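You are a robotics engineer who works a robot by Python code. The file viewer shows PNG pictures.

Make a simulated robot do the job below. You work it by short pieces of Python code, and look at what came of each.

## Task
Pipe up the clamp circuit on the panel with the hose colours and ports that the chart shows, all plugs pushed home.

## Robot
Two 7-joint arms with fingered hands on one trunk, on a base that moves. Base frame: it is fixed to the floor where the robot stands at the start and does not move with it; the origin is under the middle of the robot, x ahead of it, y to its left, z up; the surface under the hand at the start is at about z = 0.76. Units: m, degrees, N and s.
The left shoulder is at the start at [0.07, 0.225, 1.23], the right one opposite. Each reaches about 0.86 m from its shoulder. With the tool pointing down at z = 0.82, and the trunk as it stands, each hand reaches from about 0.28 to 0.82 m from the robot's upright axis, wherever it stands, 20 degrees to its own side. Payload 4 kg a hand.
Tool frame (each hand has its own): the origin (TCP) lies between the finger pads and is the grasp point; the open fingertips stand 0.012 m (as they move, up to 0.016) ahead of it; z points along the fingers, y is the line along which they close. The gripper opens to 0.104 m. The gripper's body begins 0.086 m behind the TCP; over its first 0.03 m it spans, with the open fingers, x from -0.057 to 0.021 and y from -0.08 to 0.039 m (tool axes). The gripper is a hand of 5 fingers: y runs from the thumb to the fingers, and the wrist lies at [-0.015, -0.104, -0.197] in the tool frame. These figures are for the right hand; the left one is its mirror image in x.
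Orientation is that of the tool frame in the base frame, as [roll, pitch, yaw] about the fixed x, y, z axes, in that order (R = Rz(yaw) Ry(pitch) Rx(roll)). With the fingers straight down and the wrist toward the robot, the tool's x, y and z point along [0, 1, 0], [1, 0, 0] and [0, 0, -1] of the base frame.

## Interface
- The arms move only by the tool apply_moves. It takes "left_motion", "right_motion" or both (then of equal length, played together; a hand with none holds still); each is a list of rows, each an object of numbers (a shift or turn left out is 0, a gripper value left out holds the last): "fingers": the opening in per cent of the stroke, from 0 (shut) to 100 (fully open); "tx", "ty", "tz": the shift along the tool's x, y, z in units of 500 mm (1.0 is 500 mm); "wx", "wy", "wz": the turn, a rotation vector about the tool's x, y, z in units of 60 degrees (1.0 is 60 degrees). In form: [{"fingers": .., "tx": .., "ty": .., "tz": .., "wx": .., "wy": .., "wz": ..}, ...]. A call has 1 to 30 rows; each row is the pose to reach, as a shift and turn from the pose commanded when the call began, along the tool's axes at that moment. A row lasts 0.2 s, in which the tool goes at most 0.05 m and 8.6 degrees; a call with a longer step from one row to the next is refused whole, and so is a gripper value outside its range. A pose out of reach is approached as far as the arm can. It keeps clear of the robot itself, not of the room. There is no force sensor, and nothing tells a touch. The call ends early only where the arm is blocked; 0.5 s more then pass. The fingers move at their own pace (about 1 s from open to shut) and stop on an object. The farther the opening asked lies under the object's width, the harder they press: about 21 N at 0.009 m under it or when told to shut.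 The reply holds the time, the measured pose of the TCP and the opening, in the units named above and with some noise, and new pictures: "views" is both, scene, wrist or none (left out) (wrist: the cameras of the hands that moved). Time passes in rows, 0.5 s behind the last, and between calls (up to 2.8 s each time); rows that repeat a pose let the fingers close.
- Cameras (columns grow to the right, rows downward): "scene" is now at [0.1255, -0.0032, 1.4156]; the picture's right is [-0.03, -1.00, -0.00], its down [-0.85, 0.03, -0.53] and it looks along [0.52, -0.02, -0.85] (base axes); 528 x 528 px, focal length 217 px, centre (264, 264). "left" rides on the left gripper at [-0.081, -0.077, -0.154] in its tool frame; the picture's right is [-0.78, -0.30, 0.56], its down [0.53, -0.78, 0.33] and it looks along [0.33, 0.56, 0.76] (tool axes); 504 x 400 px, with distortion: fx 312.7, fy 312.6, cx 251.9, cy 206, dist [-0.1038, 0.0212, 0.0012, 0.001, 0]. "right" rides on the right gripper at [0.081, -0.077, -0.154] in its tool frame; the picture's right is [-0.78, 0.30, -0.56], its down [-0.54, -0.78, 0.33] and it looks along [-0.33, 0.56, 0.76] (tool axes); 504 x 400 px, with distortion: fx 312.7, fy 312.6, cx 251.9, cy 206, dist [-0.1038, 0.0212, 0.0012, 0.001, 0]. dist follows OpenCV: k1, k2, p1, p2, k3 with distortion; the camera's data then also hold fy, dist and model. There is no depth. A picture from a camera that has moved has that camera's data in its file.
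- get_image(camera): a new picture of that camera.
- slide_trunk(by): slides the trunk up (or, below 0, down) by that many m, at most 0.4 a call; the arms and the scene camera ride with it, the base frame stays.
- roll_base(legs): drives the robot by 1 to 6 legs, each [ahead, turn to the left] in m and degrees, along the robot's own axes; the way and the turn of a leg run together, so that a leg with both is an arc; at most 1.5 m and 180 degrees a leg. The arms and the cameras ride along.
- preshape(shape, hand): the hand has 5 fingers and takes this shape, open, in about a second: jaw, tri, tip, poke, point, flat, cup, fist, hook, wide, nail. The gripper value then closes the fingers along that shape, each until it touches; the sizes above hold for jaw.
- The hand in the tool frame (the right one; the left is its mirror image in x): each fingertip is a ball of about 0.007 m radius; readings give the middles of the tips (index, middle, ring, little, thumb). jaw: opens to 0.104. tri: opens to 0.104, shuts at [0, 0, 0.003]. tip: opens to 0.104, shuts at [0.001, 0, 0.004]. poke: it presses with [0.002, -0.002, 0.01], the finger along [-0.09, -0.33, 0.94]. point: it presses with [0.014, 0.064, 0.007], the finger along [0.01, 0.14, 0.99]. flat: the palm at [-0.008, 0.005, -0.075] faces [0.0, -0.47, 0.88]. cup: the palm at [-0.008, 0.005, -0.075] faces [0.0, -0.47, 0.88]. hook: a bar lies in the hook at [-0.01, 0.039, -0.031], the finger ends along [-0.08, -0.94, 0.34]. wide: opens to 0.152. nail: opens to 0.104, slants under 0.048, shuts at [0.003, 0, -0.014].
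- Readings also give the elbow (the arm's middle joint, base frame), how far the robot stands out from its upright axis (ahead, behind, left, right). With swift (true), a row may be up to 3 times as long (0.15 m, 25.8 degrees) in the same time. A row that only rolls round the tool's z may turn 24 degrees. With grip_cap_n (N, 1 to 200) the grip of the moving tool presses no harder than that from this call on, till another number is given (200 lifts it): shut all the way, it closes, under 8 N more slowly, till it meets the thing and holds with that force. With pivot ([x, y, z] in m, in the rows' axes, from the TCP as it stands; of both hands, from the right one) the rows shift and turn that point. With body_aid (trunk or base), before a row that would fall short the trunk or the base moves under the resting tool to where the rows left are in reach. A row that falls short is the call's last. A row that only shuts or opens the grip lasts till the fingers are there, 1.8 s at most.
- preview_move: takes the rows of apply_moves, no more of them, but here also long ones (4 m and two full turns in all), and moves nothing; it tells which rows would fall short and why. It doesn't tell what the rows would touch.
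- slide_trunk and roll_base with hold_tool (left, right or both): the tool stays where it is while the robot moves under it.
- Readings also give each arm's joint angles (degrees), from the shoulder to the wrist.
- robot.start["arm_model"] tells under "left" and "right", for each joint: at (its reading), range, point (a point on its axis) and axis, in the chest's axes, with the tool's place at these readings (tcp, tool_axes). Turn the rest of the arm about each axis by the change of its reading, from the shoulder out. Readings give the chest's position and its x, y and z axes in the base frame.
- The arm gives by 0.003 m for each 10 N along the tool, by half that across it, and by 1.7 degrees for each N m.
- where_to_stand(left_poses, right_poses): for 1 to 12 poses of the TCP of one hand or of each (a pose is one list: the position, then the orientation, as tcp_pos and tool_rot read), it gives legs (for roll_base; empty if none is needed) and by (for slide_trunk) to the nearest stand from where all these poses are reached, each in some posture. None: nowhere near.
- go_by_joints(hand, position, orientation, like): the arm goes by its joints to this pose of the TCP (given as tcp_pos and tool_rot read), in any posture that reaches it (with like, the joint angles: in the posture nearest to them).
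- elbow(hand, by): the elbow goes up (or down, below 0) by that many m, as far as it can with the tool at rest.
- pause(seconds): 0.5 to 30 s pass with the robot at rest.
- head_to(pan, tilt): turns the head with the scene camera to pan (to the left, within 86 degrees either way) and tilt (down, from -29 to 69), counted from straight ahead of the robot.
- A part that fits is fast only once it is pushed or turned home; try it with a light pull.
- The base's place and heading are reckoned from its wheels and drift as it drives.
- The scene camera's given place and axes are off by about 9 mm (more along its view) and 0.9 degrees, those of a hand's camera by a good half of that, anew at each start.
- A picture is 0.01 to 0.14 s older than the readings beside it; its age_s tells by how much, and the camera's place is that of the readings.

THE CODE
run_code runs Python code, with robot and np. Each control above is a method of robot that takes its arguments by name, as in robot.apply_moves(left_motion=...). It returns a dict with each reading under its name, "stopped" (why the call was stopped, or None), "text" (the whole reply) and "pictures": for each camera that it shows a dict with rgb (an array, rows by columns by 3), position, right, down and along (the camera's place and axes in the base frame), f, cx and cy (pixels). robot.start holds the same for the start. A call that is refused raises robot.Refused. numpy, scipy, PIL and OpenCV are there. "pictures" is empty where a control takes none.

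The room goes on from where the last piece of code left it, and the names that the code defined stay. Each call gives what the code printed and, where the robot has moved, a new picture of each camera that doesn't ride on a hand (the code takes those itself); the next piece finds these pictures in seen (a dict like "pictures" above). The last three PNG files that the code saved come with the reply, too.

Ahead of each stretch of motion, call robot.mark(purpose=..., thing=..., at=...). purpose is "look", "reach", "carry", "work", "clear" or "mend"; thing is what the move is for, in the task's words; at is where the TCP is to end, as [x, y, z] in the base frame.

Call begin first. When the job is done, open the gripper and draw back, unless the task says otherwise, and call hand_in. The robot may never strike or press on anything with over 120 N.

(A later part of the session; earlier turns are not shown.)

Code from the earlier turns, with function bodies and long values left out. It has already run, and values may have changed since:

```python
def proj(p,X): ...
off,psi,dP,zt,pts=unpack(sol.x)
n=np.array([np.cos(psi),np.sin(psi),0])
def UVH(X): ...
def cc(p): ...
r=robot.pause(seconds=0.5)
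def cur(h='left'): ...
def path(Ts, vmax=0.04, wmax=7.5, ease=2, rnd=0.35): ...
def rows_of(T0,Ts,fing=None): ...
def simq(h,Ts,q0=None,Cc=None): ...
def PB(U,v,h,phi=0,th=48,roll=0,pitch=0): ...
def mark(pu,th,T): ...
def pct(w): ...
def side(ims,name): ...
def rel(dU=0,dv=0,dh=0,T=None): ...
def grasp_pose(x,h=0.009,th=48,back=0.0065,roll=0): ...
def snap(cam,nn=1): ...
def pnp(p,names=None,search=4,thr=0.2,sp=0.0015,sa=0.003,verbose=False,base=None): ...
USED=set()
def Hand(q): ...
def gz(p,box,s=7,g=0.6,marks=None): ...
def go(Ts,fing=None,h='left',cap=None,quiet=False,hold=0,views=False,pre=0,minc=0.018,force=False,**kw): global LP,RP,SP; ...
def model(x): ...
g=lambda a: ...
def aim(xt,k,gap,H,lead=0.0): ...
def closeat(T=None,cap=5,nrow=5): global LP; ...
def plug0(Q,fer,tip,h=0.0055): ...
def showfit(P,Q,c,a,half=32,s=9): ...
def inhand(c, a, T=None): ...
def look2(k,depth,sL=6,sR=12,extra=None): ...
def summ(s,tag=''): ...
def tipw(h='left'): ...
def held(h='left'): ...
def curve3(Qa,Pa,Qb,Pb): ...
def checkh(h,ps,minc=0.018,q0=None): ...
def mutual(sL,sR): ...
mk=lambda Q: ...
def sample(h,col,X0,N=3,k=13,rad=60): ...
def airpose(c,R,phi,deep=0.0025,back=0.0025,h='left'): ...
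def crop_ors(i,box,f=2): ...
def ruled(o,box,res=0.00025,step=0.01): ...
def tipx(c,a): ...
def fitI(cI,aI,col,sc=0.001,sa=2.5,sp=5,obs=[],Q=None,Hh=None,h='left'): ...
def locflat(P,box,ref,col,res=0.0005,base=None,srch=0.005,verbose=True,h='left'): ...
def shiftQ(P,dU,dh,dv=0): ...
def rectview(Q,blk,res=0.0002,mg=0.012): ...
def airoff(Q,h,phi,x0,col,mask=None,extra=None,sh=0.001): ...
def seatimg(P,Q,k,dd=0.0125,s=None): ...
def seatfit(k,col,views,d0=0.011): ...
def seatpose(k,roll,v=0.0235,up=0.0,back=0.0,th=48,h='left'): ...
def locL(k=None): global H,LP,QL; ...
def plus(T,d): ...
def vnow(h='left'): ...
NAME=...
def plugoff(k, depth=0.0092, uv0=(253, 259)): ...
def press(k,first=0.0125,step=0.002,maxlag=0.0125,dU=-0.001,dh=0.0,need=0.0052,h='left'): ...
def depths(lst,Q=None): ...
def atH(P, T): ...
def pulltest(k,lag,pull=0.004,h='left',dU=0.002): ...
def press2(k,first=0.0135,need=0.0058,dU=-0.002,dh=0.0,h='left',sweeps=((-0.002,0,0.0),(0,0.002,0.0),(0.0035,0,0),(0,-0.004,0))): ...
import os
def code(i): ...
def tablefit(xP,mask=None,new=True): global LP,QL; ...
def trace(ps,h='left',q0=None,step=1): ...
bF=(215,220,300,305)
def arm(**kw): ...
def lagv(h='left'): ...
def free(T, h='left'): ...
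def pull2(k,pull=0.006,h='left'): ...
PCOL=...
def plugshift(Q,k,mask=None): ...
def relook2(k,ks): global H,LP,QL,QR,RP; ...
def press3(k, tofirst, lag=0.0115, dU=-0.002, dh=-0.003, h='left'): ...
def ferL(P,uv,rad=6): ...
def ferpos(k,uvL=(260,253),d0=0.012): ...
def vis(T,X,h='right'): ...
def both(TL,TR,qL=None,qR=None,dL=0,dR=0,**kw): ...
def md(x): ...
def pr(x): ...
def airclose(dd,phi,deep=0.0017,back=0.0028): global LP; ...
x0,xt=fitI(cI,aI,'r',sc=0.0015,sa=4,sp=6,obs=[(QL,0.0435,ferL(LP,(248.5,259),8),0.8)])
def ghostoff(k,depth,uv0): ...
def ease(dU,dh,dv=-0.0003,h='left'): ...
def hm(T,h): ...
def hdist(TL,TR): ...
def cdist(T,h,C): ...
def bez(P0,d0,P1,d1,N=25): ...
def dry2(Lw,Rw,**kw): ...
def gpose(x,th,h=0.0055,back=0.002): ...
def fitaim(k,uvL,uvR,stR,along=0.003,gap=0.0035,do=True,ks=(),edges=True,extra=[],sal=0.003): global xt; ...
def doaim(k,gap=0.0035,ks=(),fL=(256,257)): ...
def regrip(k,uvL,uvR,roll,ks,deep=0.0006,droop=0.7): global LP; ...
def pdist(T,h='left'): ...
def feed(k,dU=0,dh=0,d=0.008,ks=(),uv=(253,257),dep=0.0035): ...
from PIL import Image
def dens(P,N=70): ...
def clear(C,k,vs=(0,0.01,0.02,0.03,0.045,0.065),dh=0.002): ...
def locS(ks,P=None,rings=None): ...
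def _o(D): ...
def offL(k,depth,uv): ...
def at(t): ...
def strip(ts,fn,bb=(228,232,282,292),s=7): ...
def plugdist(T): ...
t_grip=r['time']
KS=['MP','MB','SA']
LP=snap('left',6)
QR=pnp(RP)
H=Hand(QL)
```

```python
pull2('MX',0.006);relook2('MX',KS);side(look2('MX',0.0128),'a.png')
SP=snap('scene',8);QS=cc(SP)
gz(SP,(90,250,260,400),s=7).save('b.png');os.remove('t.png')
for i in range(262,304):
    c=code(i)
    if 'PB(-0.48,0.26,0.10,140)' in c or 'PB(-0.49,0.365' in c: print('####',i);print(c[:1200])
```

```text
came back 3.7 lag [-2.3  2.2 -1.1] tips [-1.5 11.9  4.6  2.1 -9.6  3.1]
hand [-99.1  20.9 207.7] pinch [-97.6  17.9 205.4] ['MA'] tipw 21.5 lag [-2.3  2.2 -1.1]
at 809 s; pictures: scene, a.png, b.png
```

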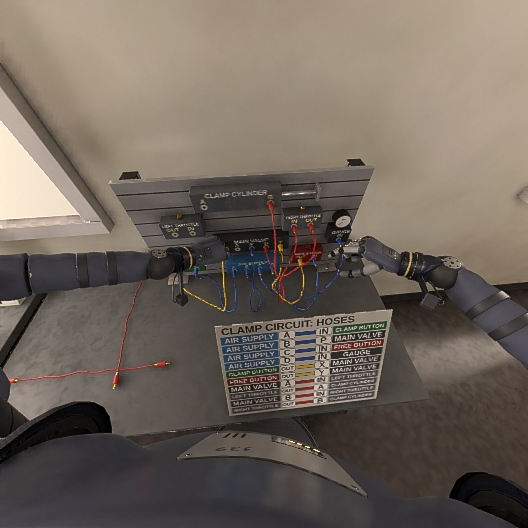

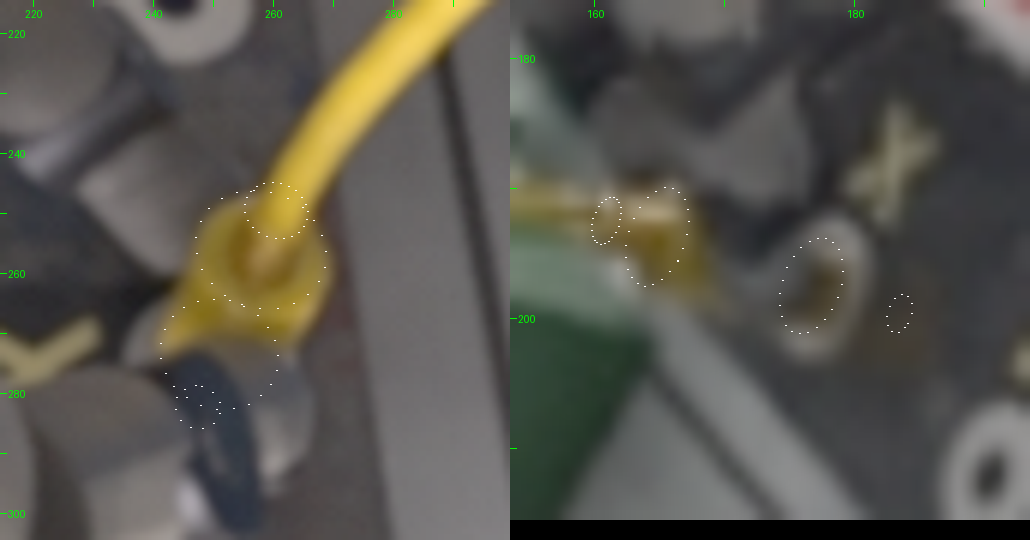

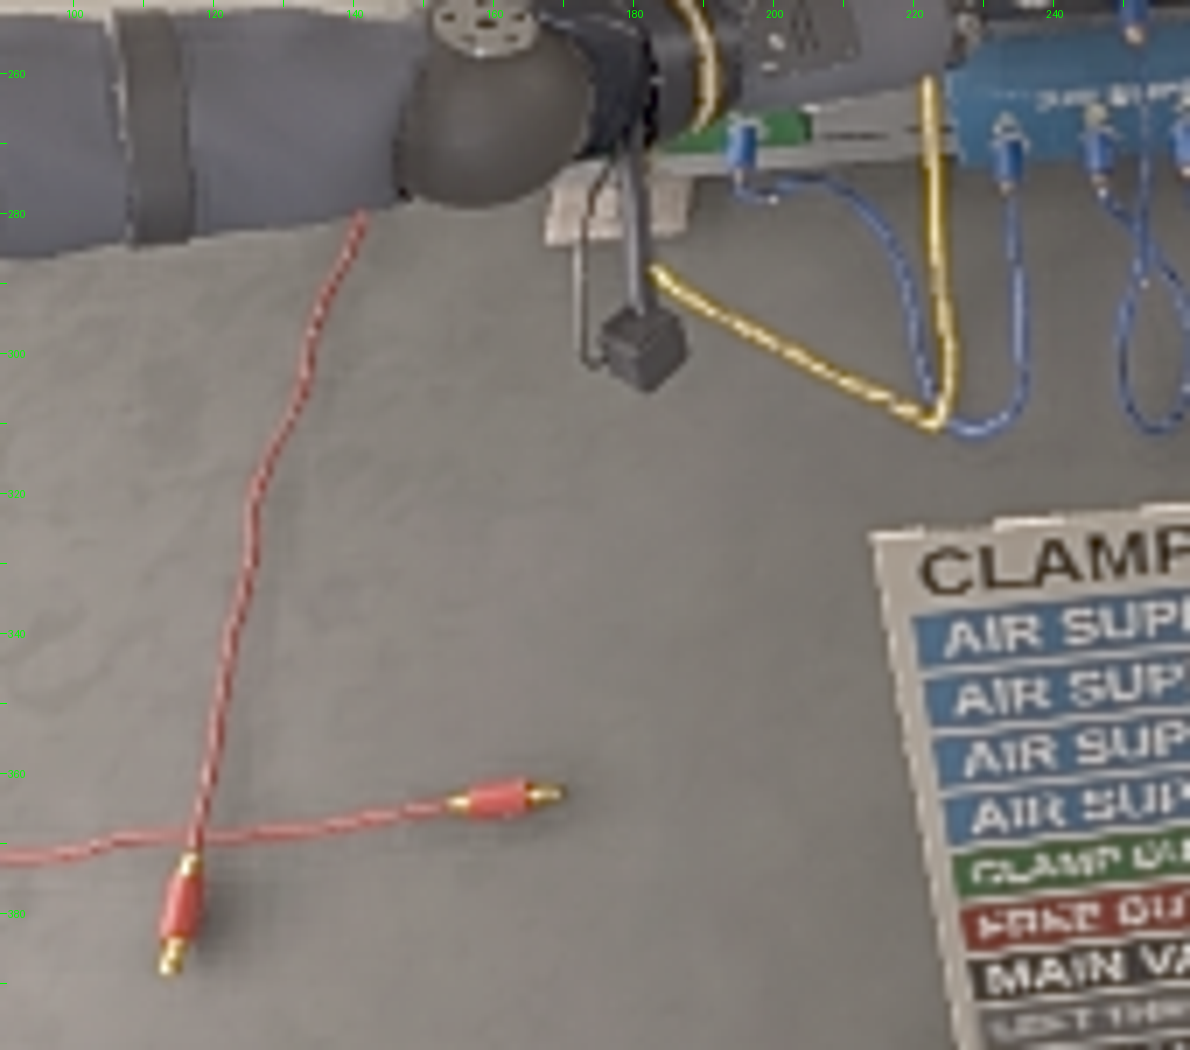

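```python
USED.add('MX');PCOL['MX']='y';COL='r'
PLX=np.vstack([pts[k]-n*v for k in USED for v in (0.005,0.012,0.02)]);FEX=np.vstack([pts[k]-n*v for k in USED for v in (0.028,0.033)])
xP,L_=plug0(QS,(116.7,372.6),(113.6,388.3));xP[2]%=360;print(xP,L_)
Tg=grasp_pose(xP,h=0.0064,back=0.0072,roll=2);Th=rel(0,0,0.042,Tg)
way=[rel(-0.004,0.014,0.03),PB(-0.19,0.07,0.25,12,48,8),PB(-0.35,0.12,0.235,65,48,2),PB(-0.45,0.22,0.16,120),PB(-0.455,0.295,0.085,165),Th]
ps=path([cur()]+way+[Tg],vmax=0.045,wmax=8.2);s=trace(ps,step=2);q0=s[-1][0];print(len(ps),[pdist(T)[1] for T in ps[:12]])
Uk,_,hk=UVH(pts['LI'])
lift=[rel(0,0.002,0.03,Tg),PB(-0.465,0.335,0.11,145,48,0,8),PB(-0.495,0.32,0.21,100,48,0,25),PB(-0.50,0.285,0.30,62,48,0,40),PB(-0.42,0.20,0.345,30,48,4,42),PB(-0.29,0.11,0.33,10,48,9,25),PB(-0.20,0.062,0.30,2,48,12,4),PB(Uk,0.052,hk+0.004,0,48,13,-3)]
ps=path([Tg]+lift+[PB(Uk,0.018,hk+0.004,0,48,13,-3)],vmax=0.04,wmax=8.2);s=trace(ps,q0=q0,step=2);print(len(ps),[pdist(T)[1] for T in ps[-8:]],np.round(s[-1][0]))
```

```text
[ -0.4469   0.316  186.0156] 0.04369468673672067
0 [-103   28  219] True [  74   64 -106  111  -16  -15   44] [9.1 6. ] 103
2 [-161   58  245] True [  79   75 -112  123  -12  -24   39] [10.7  9.9] 105
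4 [-226   81  247] True [  78   82 -113  131  -12  -40   40] [11.5 13. ] 106
6 [-273   96  242] True [  76   83 -114  134   -9  -57   44] [10.7 14.4] 107
8 [-321  111  238] True [  75   82 -114  135   -5  -72   49] [10.1 15. ] 107
10 [-361  132  226] True [  73   80 -114  134    0  -86   57] [ 9.3 15.6] 107
12 [-390  160  205] True [  70   76 -113  131    7  -97   68] [ 9.  16.6] 108
14 [-419  189  183] True [  67   74 -112  126   16 -104   79] [10.7 17.2] 109
16 [-445  218  161] True [  64   73 -110  120   27 -107   89] [14.2 17.6] 111
18 [-452  244  136] True [  61   70 -108  113   39 -109  100] [15.8 15.1] 111
20 [-453  271  109] True [  57   68 -105  105   50 -108  109] [17.6 12.8] 113
22 [-454  294   82] True [  52   66 -102   97   61 -105  116] [20.6 11.1] 115
24 [-449  306   49] True [  48   63 -100   85   72 -102  122] [24.4  9.4] 118
26 [-448  309    6] True [  44   57 -100   74   74  -97  121] [25.9 12.5] 120
27 [19, 33, 51, 65, 72, 78, 83, 89, 92, 101, 117, 129]
0 [-448  310   19] True [  45   59 -100   77   74  -98  121] [25.6  9.3] 120
2 [-453  318   59] True [  49   63 -103   91   66 -104  120] [21.8 11.9] 118
4 [-460  328   88] True [  51   66 -107  103   56 -108  116] [17.8 16.3] 118
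6 [-467  333  118] False [  55   69 -113  114   45 -113  110] [15.3 21.3] 119
8 [-477  329  151] False [  74   65 -140  122   39 -113  110] [14.6 26. ] 131
10 [-487  324  185] False [  76   67 -145  129   24 -113  102] [12.9 27.7] 133
12 [-495  316  219] False [  67   77 -142  136   -5 -113   80] [15.8 30.6] 141
14 [-497  303  254] False [  53   88 -133  139  -34 -113   61] [21.3 31.7] 154
16 [-498  288  289] True [  53  100 -135  140  -56 -107   53] [27.1 38.2] 164
18 [-473  257  315] True [  49  109 -129  140  -71  -90   53] [ 28.3 100. ] 161
20 [-436  217  335] True [  47  114 -120  138  -82  -74   60] [ 26.8 100. ] 153
22 [-379  172  340] True [  47  113 -108  137  -84  -57   68] [24.  25.2] 139
24 [-315  128  333] True [ 49 107 -97 135 -80 -39  75] [21.  20.2] 125
26 [-250   89  317] True [ 53  97 -87 131 -66 -19  75] [19.1 14.8] 112
28 [-189   53  296] True [  78   84 -103  121   15   -5    9] [17.2  9.1] 102
30 [-174   18  291] True [  99   76 -124  113   36   -1   -3] [17.7  4.9] 107
31 [158, 125, 97, 79, 63, 44, 22, 9] [  99.   76. -124.  113.   36.   -1.   -3.]
at 809 s; pictures: none, as the robot has not moved
```

```python
lift0=[rel(0,0.002,0.03,Tg),PB(-0.49,0.315,0.105,142,48,0,3),PB(-0.55,0.285,0.20,95,48,0,18),PB(-0.55,0.24,0.31,58,48,0,42),PB(-0.47,0.195,0.385,30,48,0,52)]
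ps=path([Tg]+lift0,vmax=0.04,wmax=8.2);s=trace(ps,q0=q0,step=2);qt=s[-1][0]
for roll in (-12,-5,0,5,22,30,36):
    down=[PB(-0.34,0.13,0.365,12,48,roll*0.5,36),PB(-0.225,0.07,0.315,3,48,roll*0.9,10),PB(Uk,0.052,hk+0.004,0,48,roll,-3)]
    ps=path([lift0[-1]]+down,vmax=0.04,wmax=8)+[PB(Uk,v_,hk+0.004,0,48,roll,-3) for v_ in (0.035,0.025,0.016,0.008)];s=simq('left',ps,qt)
    print(roll,[np.round(x[0]).astype(int).tolist() for x in (s[-5],s[-1])],'minq6',round(min(abs(x[0][5]) for x in s)),np.round(s[-1][2],3),round(s[-1][3]),all(x[1] for x in s),pdist(ps[-2]))
```

```text
0 [-448  310   19] True [  45   59 -100   77   74  -98  121] [25.6 12.7] 120
2 [-460  312   57] True [  49   64 -103   90   65 -102  119] [22.5 11.5] 119
4 [-476  314   82] True [  52   69 -107  102   53 -104  114] [19.7 15.2] 120
6 [-492  313  108] True [  54   73 -111  112   39 -106  107] [18.5 19.8] 122
8 [-512  304  139] True [  56   78 -116  120   24 -109   97] [18.9 24.1] 125
10 [-531  294  170] True [  57   84 -120  126    6 -108   85] [20.  28.5] 132
12 [-548  283  203] True [  56   93 -123  130  -13 -102   73] [23.  32.8] 139
14 [-550  268  243] True [  53   99 -124  132  -32  -99   64] [26.3 36.7] 147
16 [-550  251  283] True [  49  106 -123  132  -50  -92   60] [ 30.6 100. ] 153
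18 [-534  231  324] True [  46  113 -120  132  -67  -84   60] [ 33.4 100. ] 155
20 [-492  207  365] True [  43  117 -114  132  -82  -77   63] [ 32.1 100. ] 152
22 [-470  195  385] True [  42  119 -110  132  -89  -73   67] [ 31.6 100. ] 149
-12 [[40, 70, -48, 124, 54, -49, -42], [44, 65, -49, 115, 58, -50, -50]] minq6 29 [0.183 0.038] 77 True ('L', 7)
-5 [[36, 73, -46, 123, 57, -40, -42], [40, 68, -47, 114, 63, -42, -51]] minq6 22 [0.184 0.039] 78 True ('L', 7)
0 [[35, 75, -47, 122, 59, -32, -41], [40, 70, -48, 113, 67, -35, -51]] minq6 17 [0.183 0.039] 81 True ('L', 7)
5 [[37, 78, -53, 122, 61, -24, -40], [43, 73, -55, 113, 72, -26, -52]] minq6 14 [0.183 0.039] 86 True ('L', 7)
22 [[61, 83, -87, 118, -125, -4, 155], [84, 77, -110, 109, -135, -8, 170]] minq6 4 [0.178 0.04 ] 106 True ('L', 7)
30 [[47, 82, -76, 115, -126, -13, 159], [68, 77, -96, 106, -134, -15, 170]] minq6 13 [0.175 0.04 ] 104 False ('L', 7)
36 [[45, 82, -77, 113, -124, -20, 159], [57, 77, -86, 104, -133, -21, 170]] minq6 20 [0.172 0.041] 103 False ('L', 7)
at 809 s; pictures: none, as the robot has not moved
```

```python
roll=2
down=[PB(-0.34,0.13,0.365,12,48,0,36),PB(-0.225,0.07,0.315,3,48,roll,10),PB(Uk,0.052,hk+0.004,0,48,roll,-3)]
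s=trace(path([lift0[-1]]+down,vmax=0.04,wmax=8),q0=qt)
ps=path([cur()]+way,vmax=0.045,wmax=8.2);print(len(ps),robot.preview_move(left_motion=rows_of(cur(),ps[:30]))['text'][:120])
mark('clear','let go of the plug in MAIN VALVE X',way[0])
mark('reach','red hose for LEFT THROTTLE IN and MAIN VALVE A',Tg)
go([free(T) for T in way],fing=pct(0.023),pre=2,views=True,cap=5,vmax=0.045,wmax=8.2)
x1,i1=tablefit(xP)
RP=snap('right',8);QR=pnp(RP);depths([('MX','y'),('KO','y'),('MY','y')])
side([i1,seatimg(RP,QR,'MX',0.0128),Image.fromarray(g(LP['rgb'])).resize((756,600))],'a.png')
```

```text
0 [-458  189  383] True [  42  119 -108  133  -89  -71   67] [ 30.7 100. ] 148
1 [-435  178  380] True [  42  118 -105  134  -88  -66   67] [ 29.1 100. ] 145
2 [-401  160  374] True [  41  117 -100  136  -86  -58   68] [ 26.8 100. ] 140
3 [-366  143  369] True [ 41 115 -94 137 -83 -49  68] [24.7 22.4] 134
4 [-332  126  360] True [ 42 111 -88 137 -77 -40  67] [22.8 20.3] 127
5 [-299  109  347] True [ 42 107 -82 137 -65 -30  62] [21.2 18.1] 120
6 [-267   92  333] True [ 40 101 -73 135 -45 -22  50] [19.9 15.6] 113
7 [-235   76  319] True [ 30  95 -57 132 -12 -16  23] [19.  13.1] 106
8 [-204   63  305] True [ 27  85 -46 127  38 -19 -22] [18.1 10.6] 96
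9 [-184   56  296] True [ 33  79 -48 124  54 -26 -37] [17.2  9.1] 89
10 [-174   52  291] True [ 35  76 -49 122  60 -29 -40] [16.8  8.3] 87
26 every row is in reach
left fingertips at the last pose, as now bent (base frame): [[0.352, 0.13, 0.807], [0.389, 0.111, 
t 815.8 left UVH [-444.6  308.2   48.5] q [  49   62 -100   83   75 -101  123] sw 119 clr [25.1  9. ] grip 0.0225 hs 0.537 
   err [ 0.8  1.6 -1. ] tips [  0.   19.    3.4  -0.4 -19.2   3.1]
fit [ -0.445    0.3176 186.0486] sd [0.0001 0.0003 0.6728] rms 0.30 inhand [  7.    1.4 -41.2]
MX depth 12.2 +- 0.5 [ 1. -1.] rms 0.27
KO depth 11.6 +- 0.5 [-0.5 -2.5] rms 0.47
MY depth 12.7 +- 0.6 [ 0.2 -2.5] rms 0.24
at 816 s; pictures: scene, a.png
```

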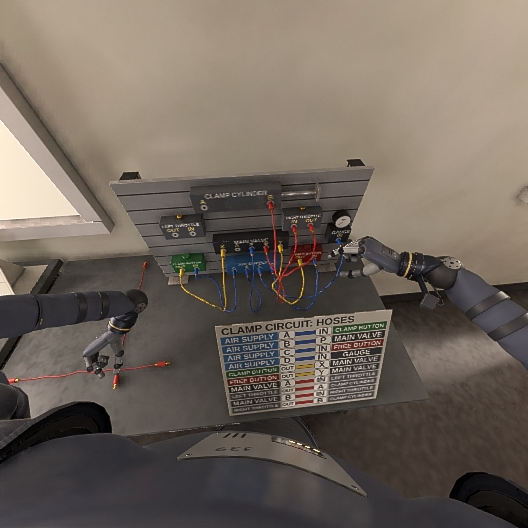

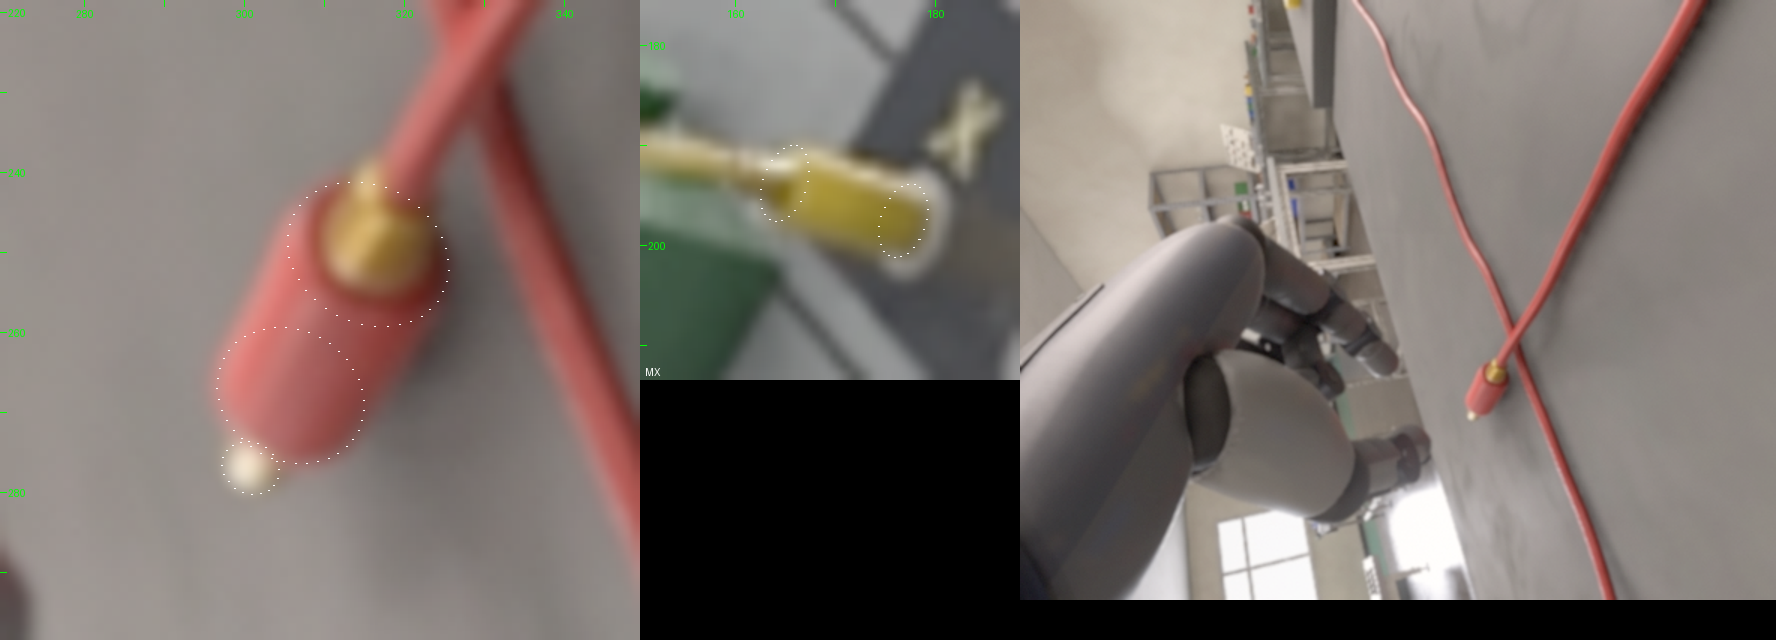

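```python
x1[:2]=x1[:2]*0.8+xP[:2]*0.2
Tg=grasp_pose(x1,h=0.0062,back=0.0078,roll=2)
go([free(rel(0,0,0.02,Tg)),free(Tg)],views=True,vmax=0.015,minc=0.012,fing=pct(0.022))
LP=snap('left',2);QL=cc(LP);c,a,d=model(x1);print(inhand(c,a),ferL(LP,(255,260),7),np.round(lagv()*1000,1))
showfit(LP,QL,c,a,half=45,s=7).save('a.png')
```

```text
t 817.2 left UVH [-445.9  307.4    8.2] q [  45   57 -100   74   74  -97  121] sw 121 clr [25.8  9. ] grip 0.0217 hs 0.537 
   err [-1.9 -0.8  1.2] tips [  0.2  18.    3.9   2.2 -19.5   3.3]
[ 6.4  1.2 -1.7] [252.5035 261.8276] [-0.1  2.1 -2. ]
at 817 s; pictures: scene, a.png
```

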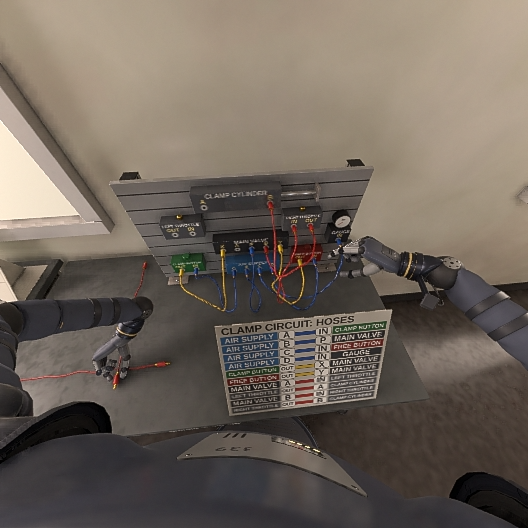

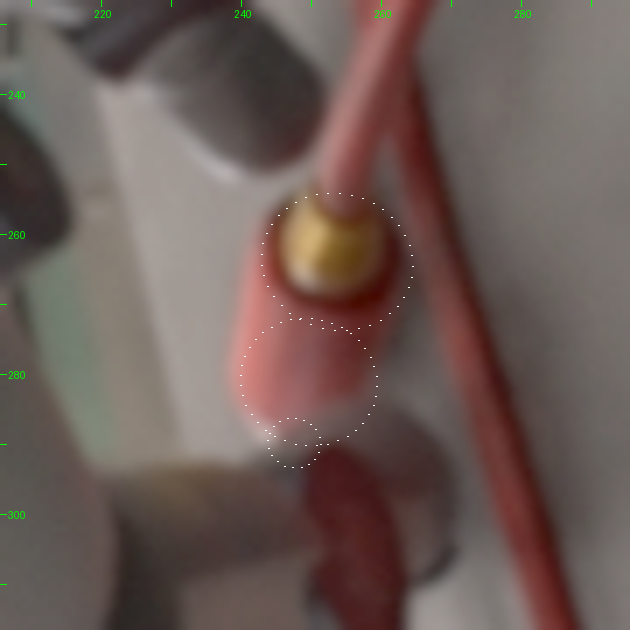

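```python
closeat(rel(0,0,0.0002),cap=10,nrow=5);t_grip=r['time'];print(tipw(),np.round(lagv()*1000,1),ferL(LP,(254,258),7))
gz(LP,bF,s=7).save('a.png');os.remove('t.png')
lift0[0]=rel(0,0.002,0.03)
ps=path([cur()]+lift0+down,vmax=0.04,wmax=8.2);s=simq('left',ps);summ(s);print(len(ps),np.round(s[-1][0]))
```

```text
t 818.9 left UVH [-445.6  308.6   10.3] q [  45   57 -100   74   74  -97  121] sw 121 clr [25.7  9.1] grip 0.0055 hs 0.538 
tips [ -0.6   9.9   4.3   0.2 -12.4   1.9]
22.3 [-0.4  0.9 -3.9] [252.1286 260.188 ]
 n 32 ok True margin [95 29 22  7 76  6 50] clr [16.8  8.3] sw [119, 120, 126, 139, 152, 152, 134, 106] 88 q [ 37  77 -51 122  59 -28 -40] dqmax 49
32 [ 37.  77. -51. 122.  59. -28. -40.]
at 819 s; pictures: scene, a.png
```

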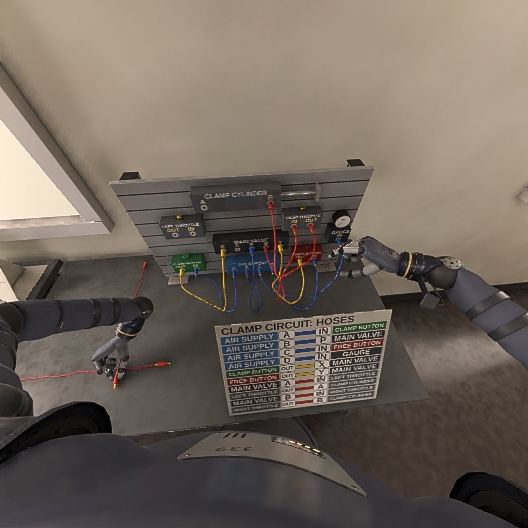

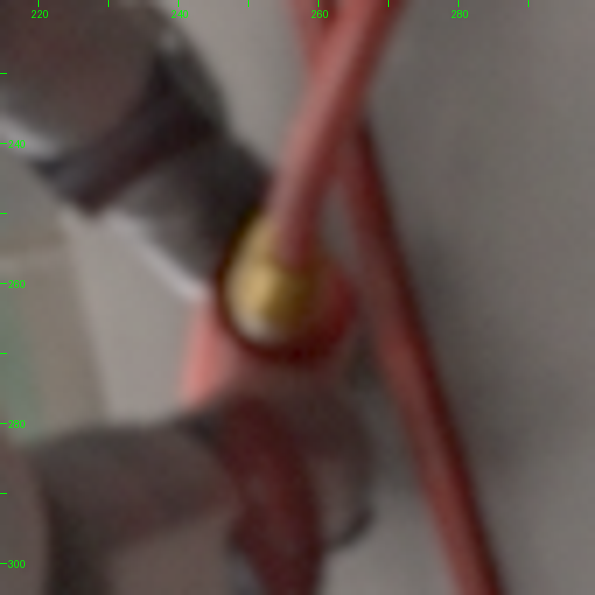

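```python
mark('carry','red hose plug to LEFT THROTTLE IN',down[-1])
go([free(T) for T in lift0],views=True,vmax=0.04,wmax=8.2,ease=1);print(tipw(),ferL(LP,(255,258),9))
if held() and tipw()<24.5:
    go([free(T) for T in down],views=True,vmax=0.032,wmax=7);print(tipw(),r['time']-t_grip,ferL(LP,(255,258),9))
    KS=['MX','MP','KI']
    relook2('LI',KS)
    side(look2('LI',-0.015),'a.png')
    side([Image.fromarray(g(LP['rgb'])).resize((756,600)),Image.fromarray(g(RP['rgb'])).resize((756,600))],'b.png')
```

```text
t 823.9 left UVH [-472.1  195.1  385.3] q [  42  119 -110  132  -89  -74   67] sw 150 clr [ 31.9 100. ] grip 0.0037 hs 0.538 
   err [-2.5  1.  -3.6] tips [ -0.6   9.9   4.3   0.1 -12.7   3.3]
22.6 [257.7584 262.3922]
t 827.6 left UVH [-173.1   49.1  293.2] q [ 34  76 -48 122  60 -30 -41] sw 86 clr [17.  8.] grip 0.0051 hs 0.538 
   err [-1.1 -1.7  2.1] tips [ -0.6   9.9   4.3   0.1 -12.7   3.3]
22.6 8.700000000000045 [259.2736 261.1822]
hand [-172.6   48.3  293. ] pinch [-173.9   45.8  290.1] ['LO', 'MA'] tipw 22.6 lag [-1.6  1.5 -1.4]
at 828 s; pictures: scene, a.png, b.png
```

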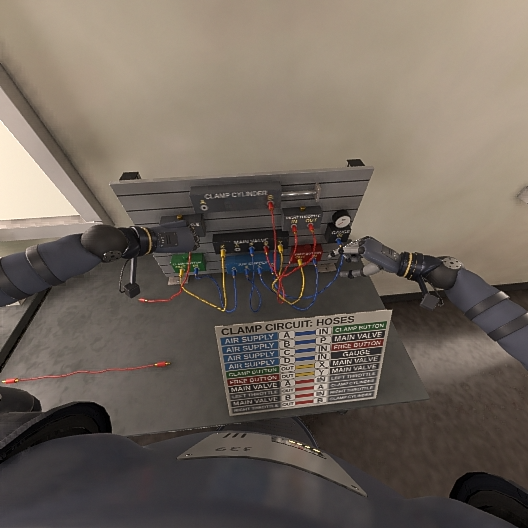

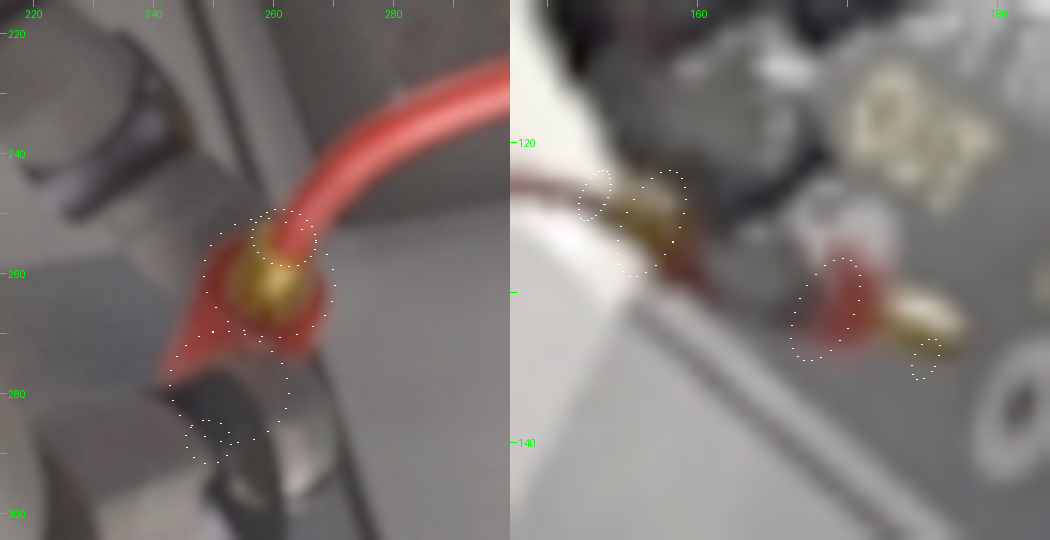

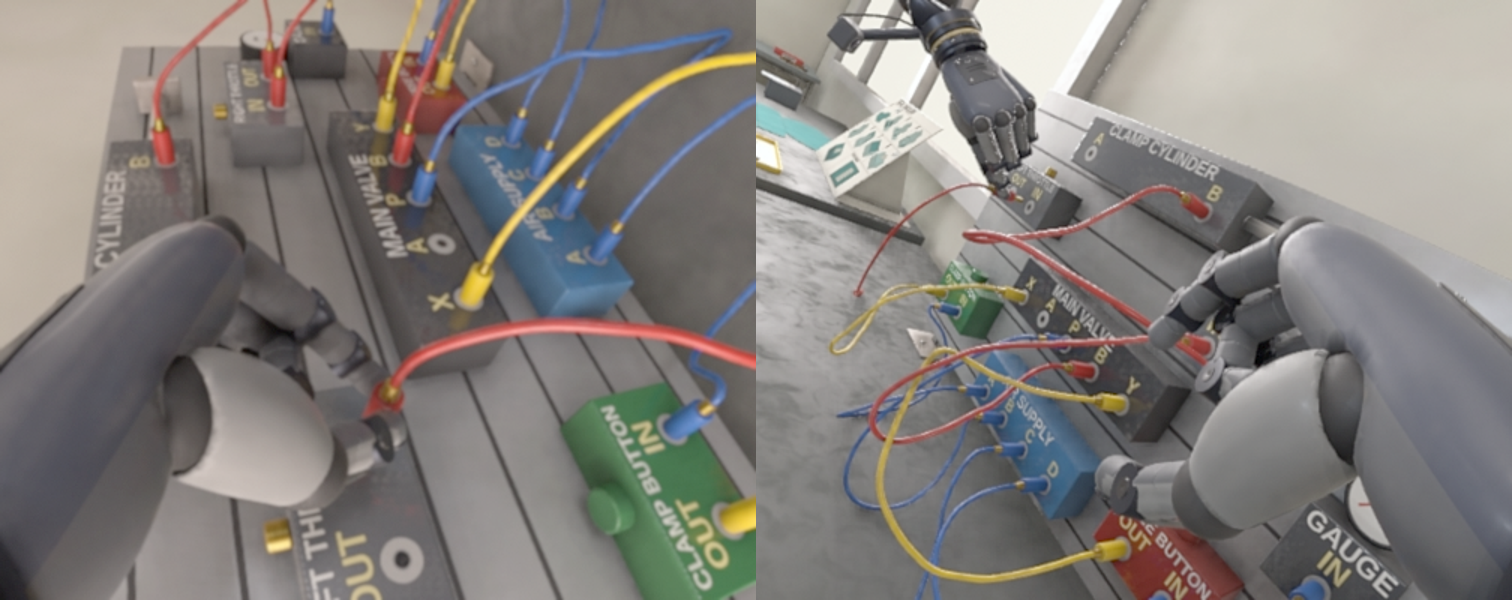

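```python
LP=snap('left',6);RP=snap('right',8);QR=pnp(RP,names=['CA','MA','LI']);QL=pnp(LP,names=['LO','MA'],verbose=True);H=Hand(QL)
fitaim('LI',(259.3,261.2),(156.6,124.8),(175,131.9),along=0.005,do=False,ks=KS)
bb=(146,112,190,146);gz(RP,bb,s=20,g=0.7).save('a.png');os.remove('t.png')
```

```text
pnp left ['LO', 'MA'] shift mm [ 0.4 -0.2  0.2] deg [0.01 0.03 0.01] rms 0.00
points [-173.8   11.6  291.5] [-1.2  5.6] [-0.4 -0.4 -0.   0.3 -0.1 -0.1 -0.8 -0.9  0.7  0.6  0.7]
edges  [-175.9   11.3  290.1] [1.5 4.7] [ 0.9 -0.2 -0.1  1.  -1.6  0.9 -1.4 -1.4  0.8 -0.5  0.6]
inhand [ 7.4 -0.8 -1.7] port [-174.3    0.   286.8]
at 828 s; pictures: b.png, a.png
```

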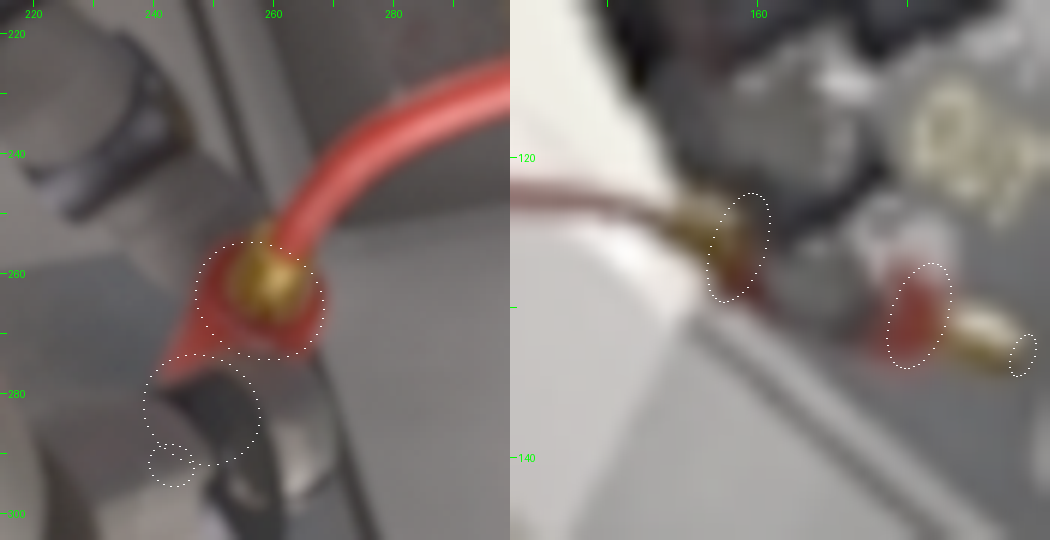

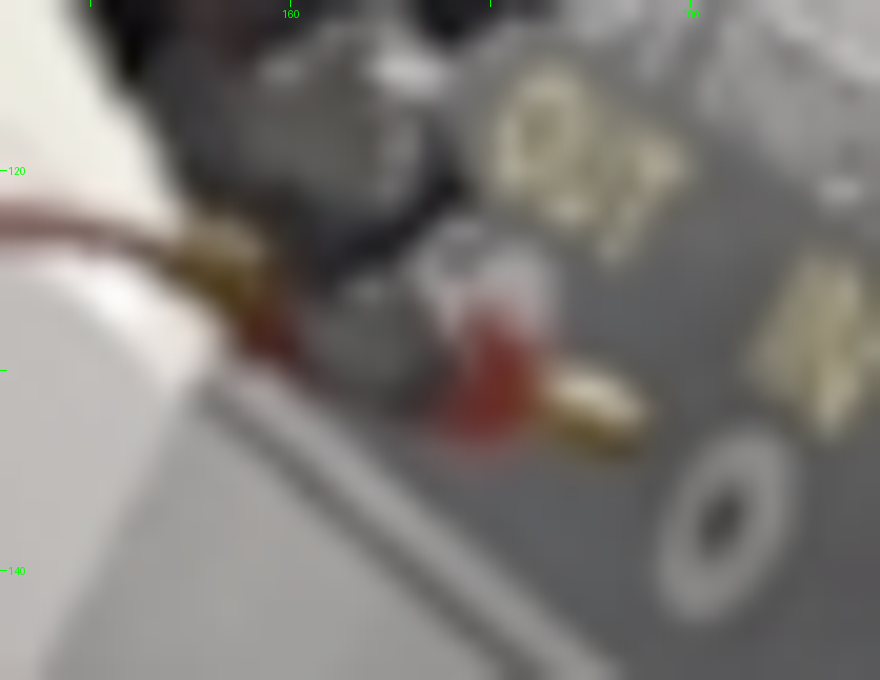

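```python
xt=np.array([-0.1745,0.0115,0.2908,-0.2,5.0])
go([aim(xt,'LI',0.003,H)],views=True,vmax=0.008,wmax=3,minc=0.012)
relook2('LI',KS);side(look2('LI',-0.003),'a.png');print(r['time']-t_grip)
ghostoff('LI',-0.003,(259,261));print(proj(QR,pts['LI']-n*0.0465),proj(QR,pts['LI']-n*0.0095))
```

```text
t 829.4 left UVH [-172.    40.9  291.5] q [ 38  73 -48 118  69 -35 -46] sw 84 clr [17.9  6.4] grip 0.005 hs 0.538 
   err [ 0.7  0.6 -0.9] tips [ -0.6   9.9   4.3   0.1 -12.7   3.3]
hand [-171.5   40.4  292.2] pinch [-172.8   38.1  289. ] ['LO', 'MA'] tipw 22.6 lag [-2.3  0.9 -0.5]
10.5
ferrule off dU 0.5 dh -0.2 at depth -3.0 [259.3 262. ]
[160.751  127.4237] [177.6866 135.7946]
at 830 s; pictures: scene, a.png
```

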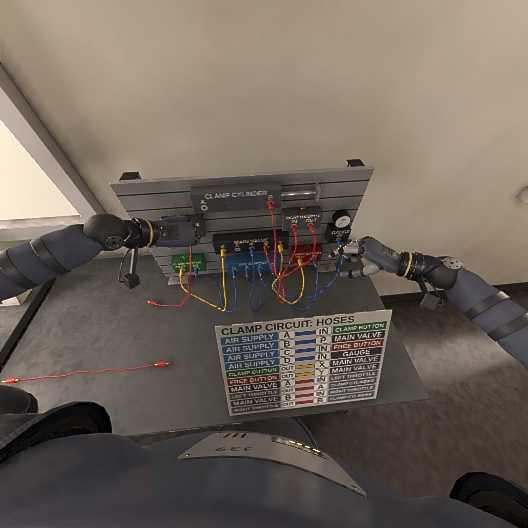

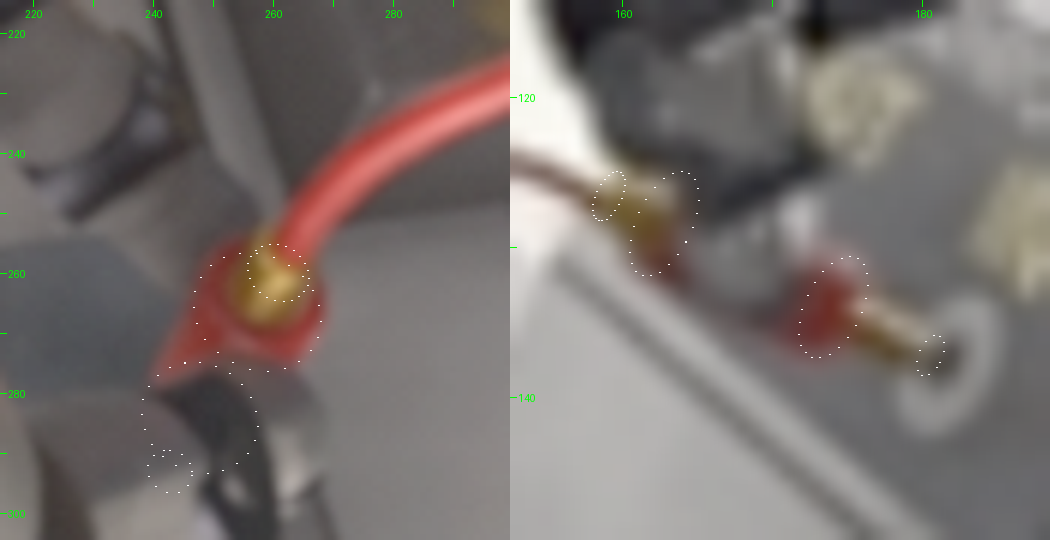

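```python
mark('work','push the plug into '+NAME['LI'],rel(0,-0.017,0))
go([rel(-0.0008,-0.0075,0.0)],views=True,vmax=0.004,minc=0.012)
relook2('LI',KS);ghostoff('LI',0.004,(259,261));side(look2('LI',0.004),'a.png')
```

```text
t 831.3 left UVH [-173.9   32.6  292.8] q [ 39  72 -48 117  70 -36 -48] sw 83 clr [18.1  5.6] grip 0.0004 hs 0.538 
   err [-1.1 -0.8  1.3] tips [-2.3  5.   3.5  0.2 -9.1  1.5]
hand [-171.9   33.   292.3] pinch [-173.9   32.3  289.6] ['LO', 'MA'] tipw 14.1 lag [-1.3  1.7 -1.8]
ferrule off dU nan dh nan at depth 4.0 [nan nan]
at 834 s; pictures: scene, a.png
```

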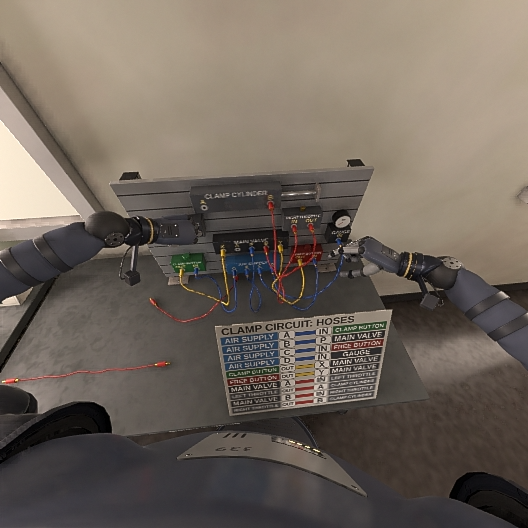

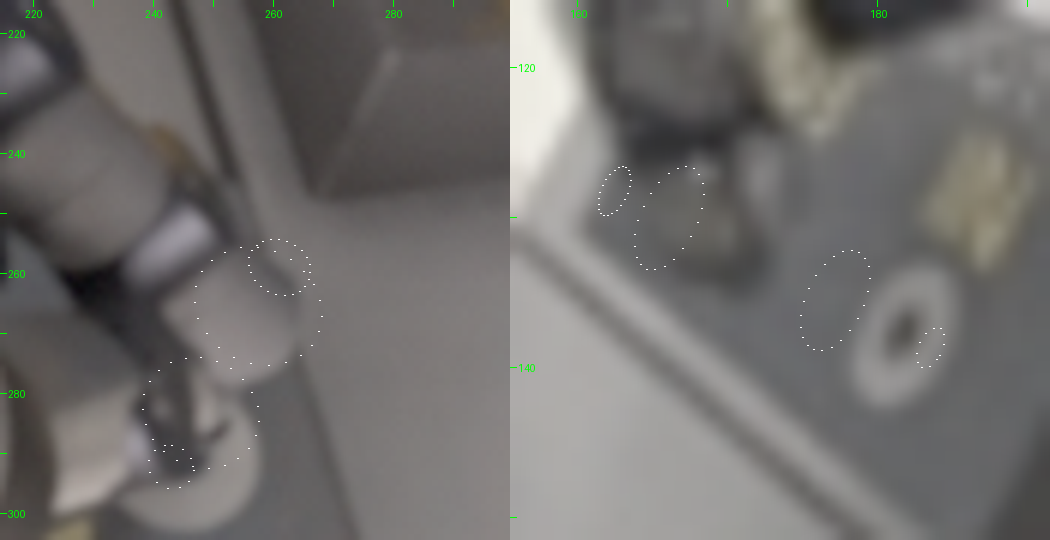

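```python
SP=snap('scene',8);QS=cc(SP);LP=snap('left',3);RP=snap('right',6);QR=pnp(RP)
gz(SP,(135,240,270,340),s=10).save('a.png');gz(RP,(10,160,190,330),s=6).save('c.png');os.remove('t.png')
Image.fromarray(g(LP['rgb'])).resize((1008,800),Image.BICUBIC).save('b.png')
```

```text
at 845 s; pictures: a.png, c.png, b.png
```

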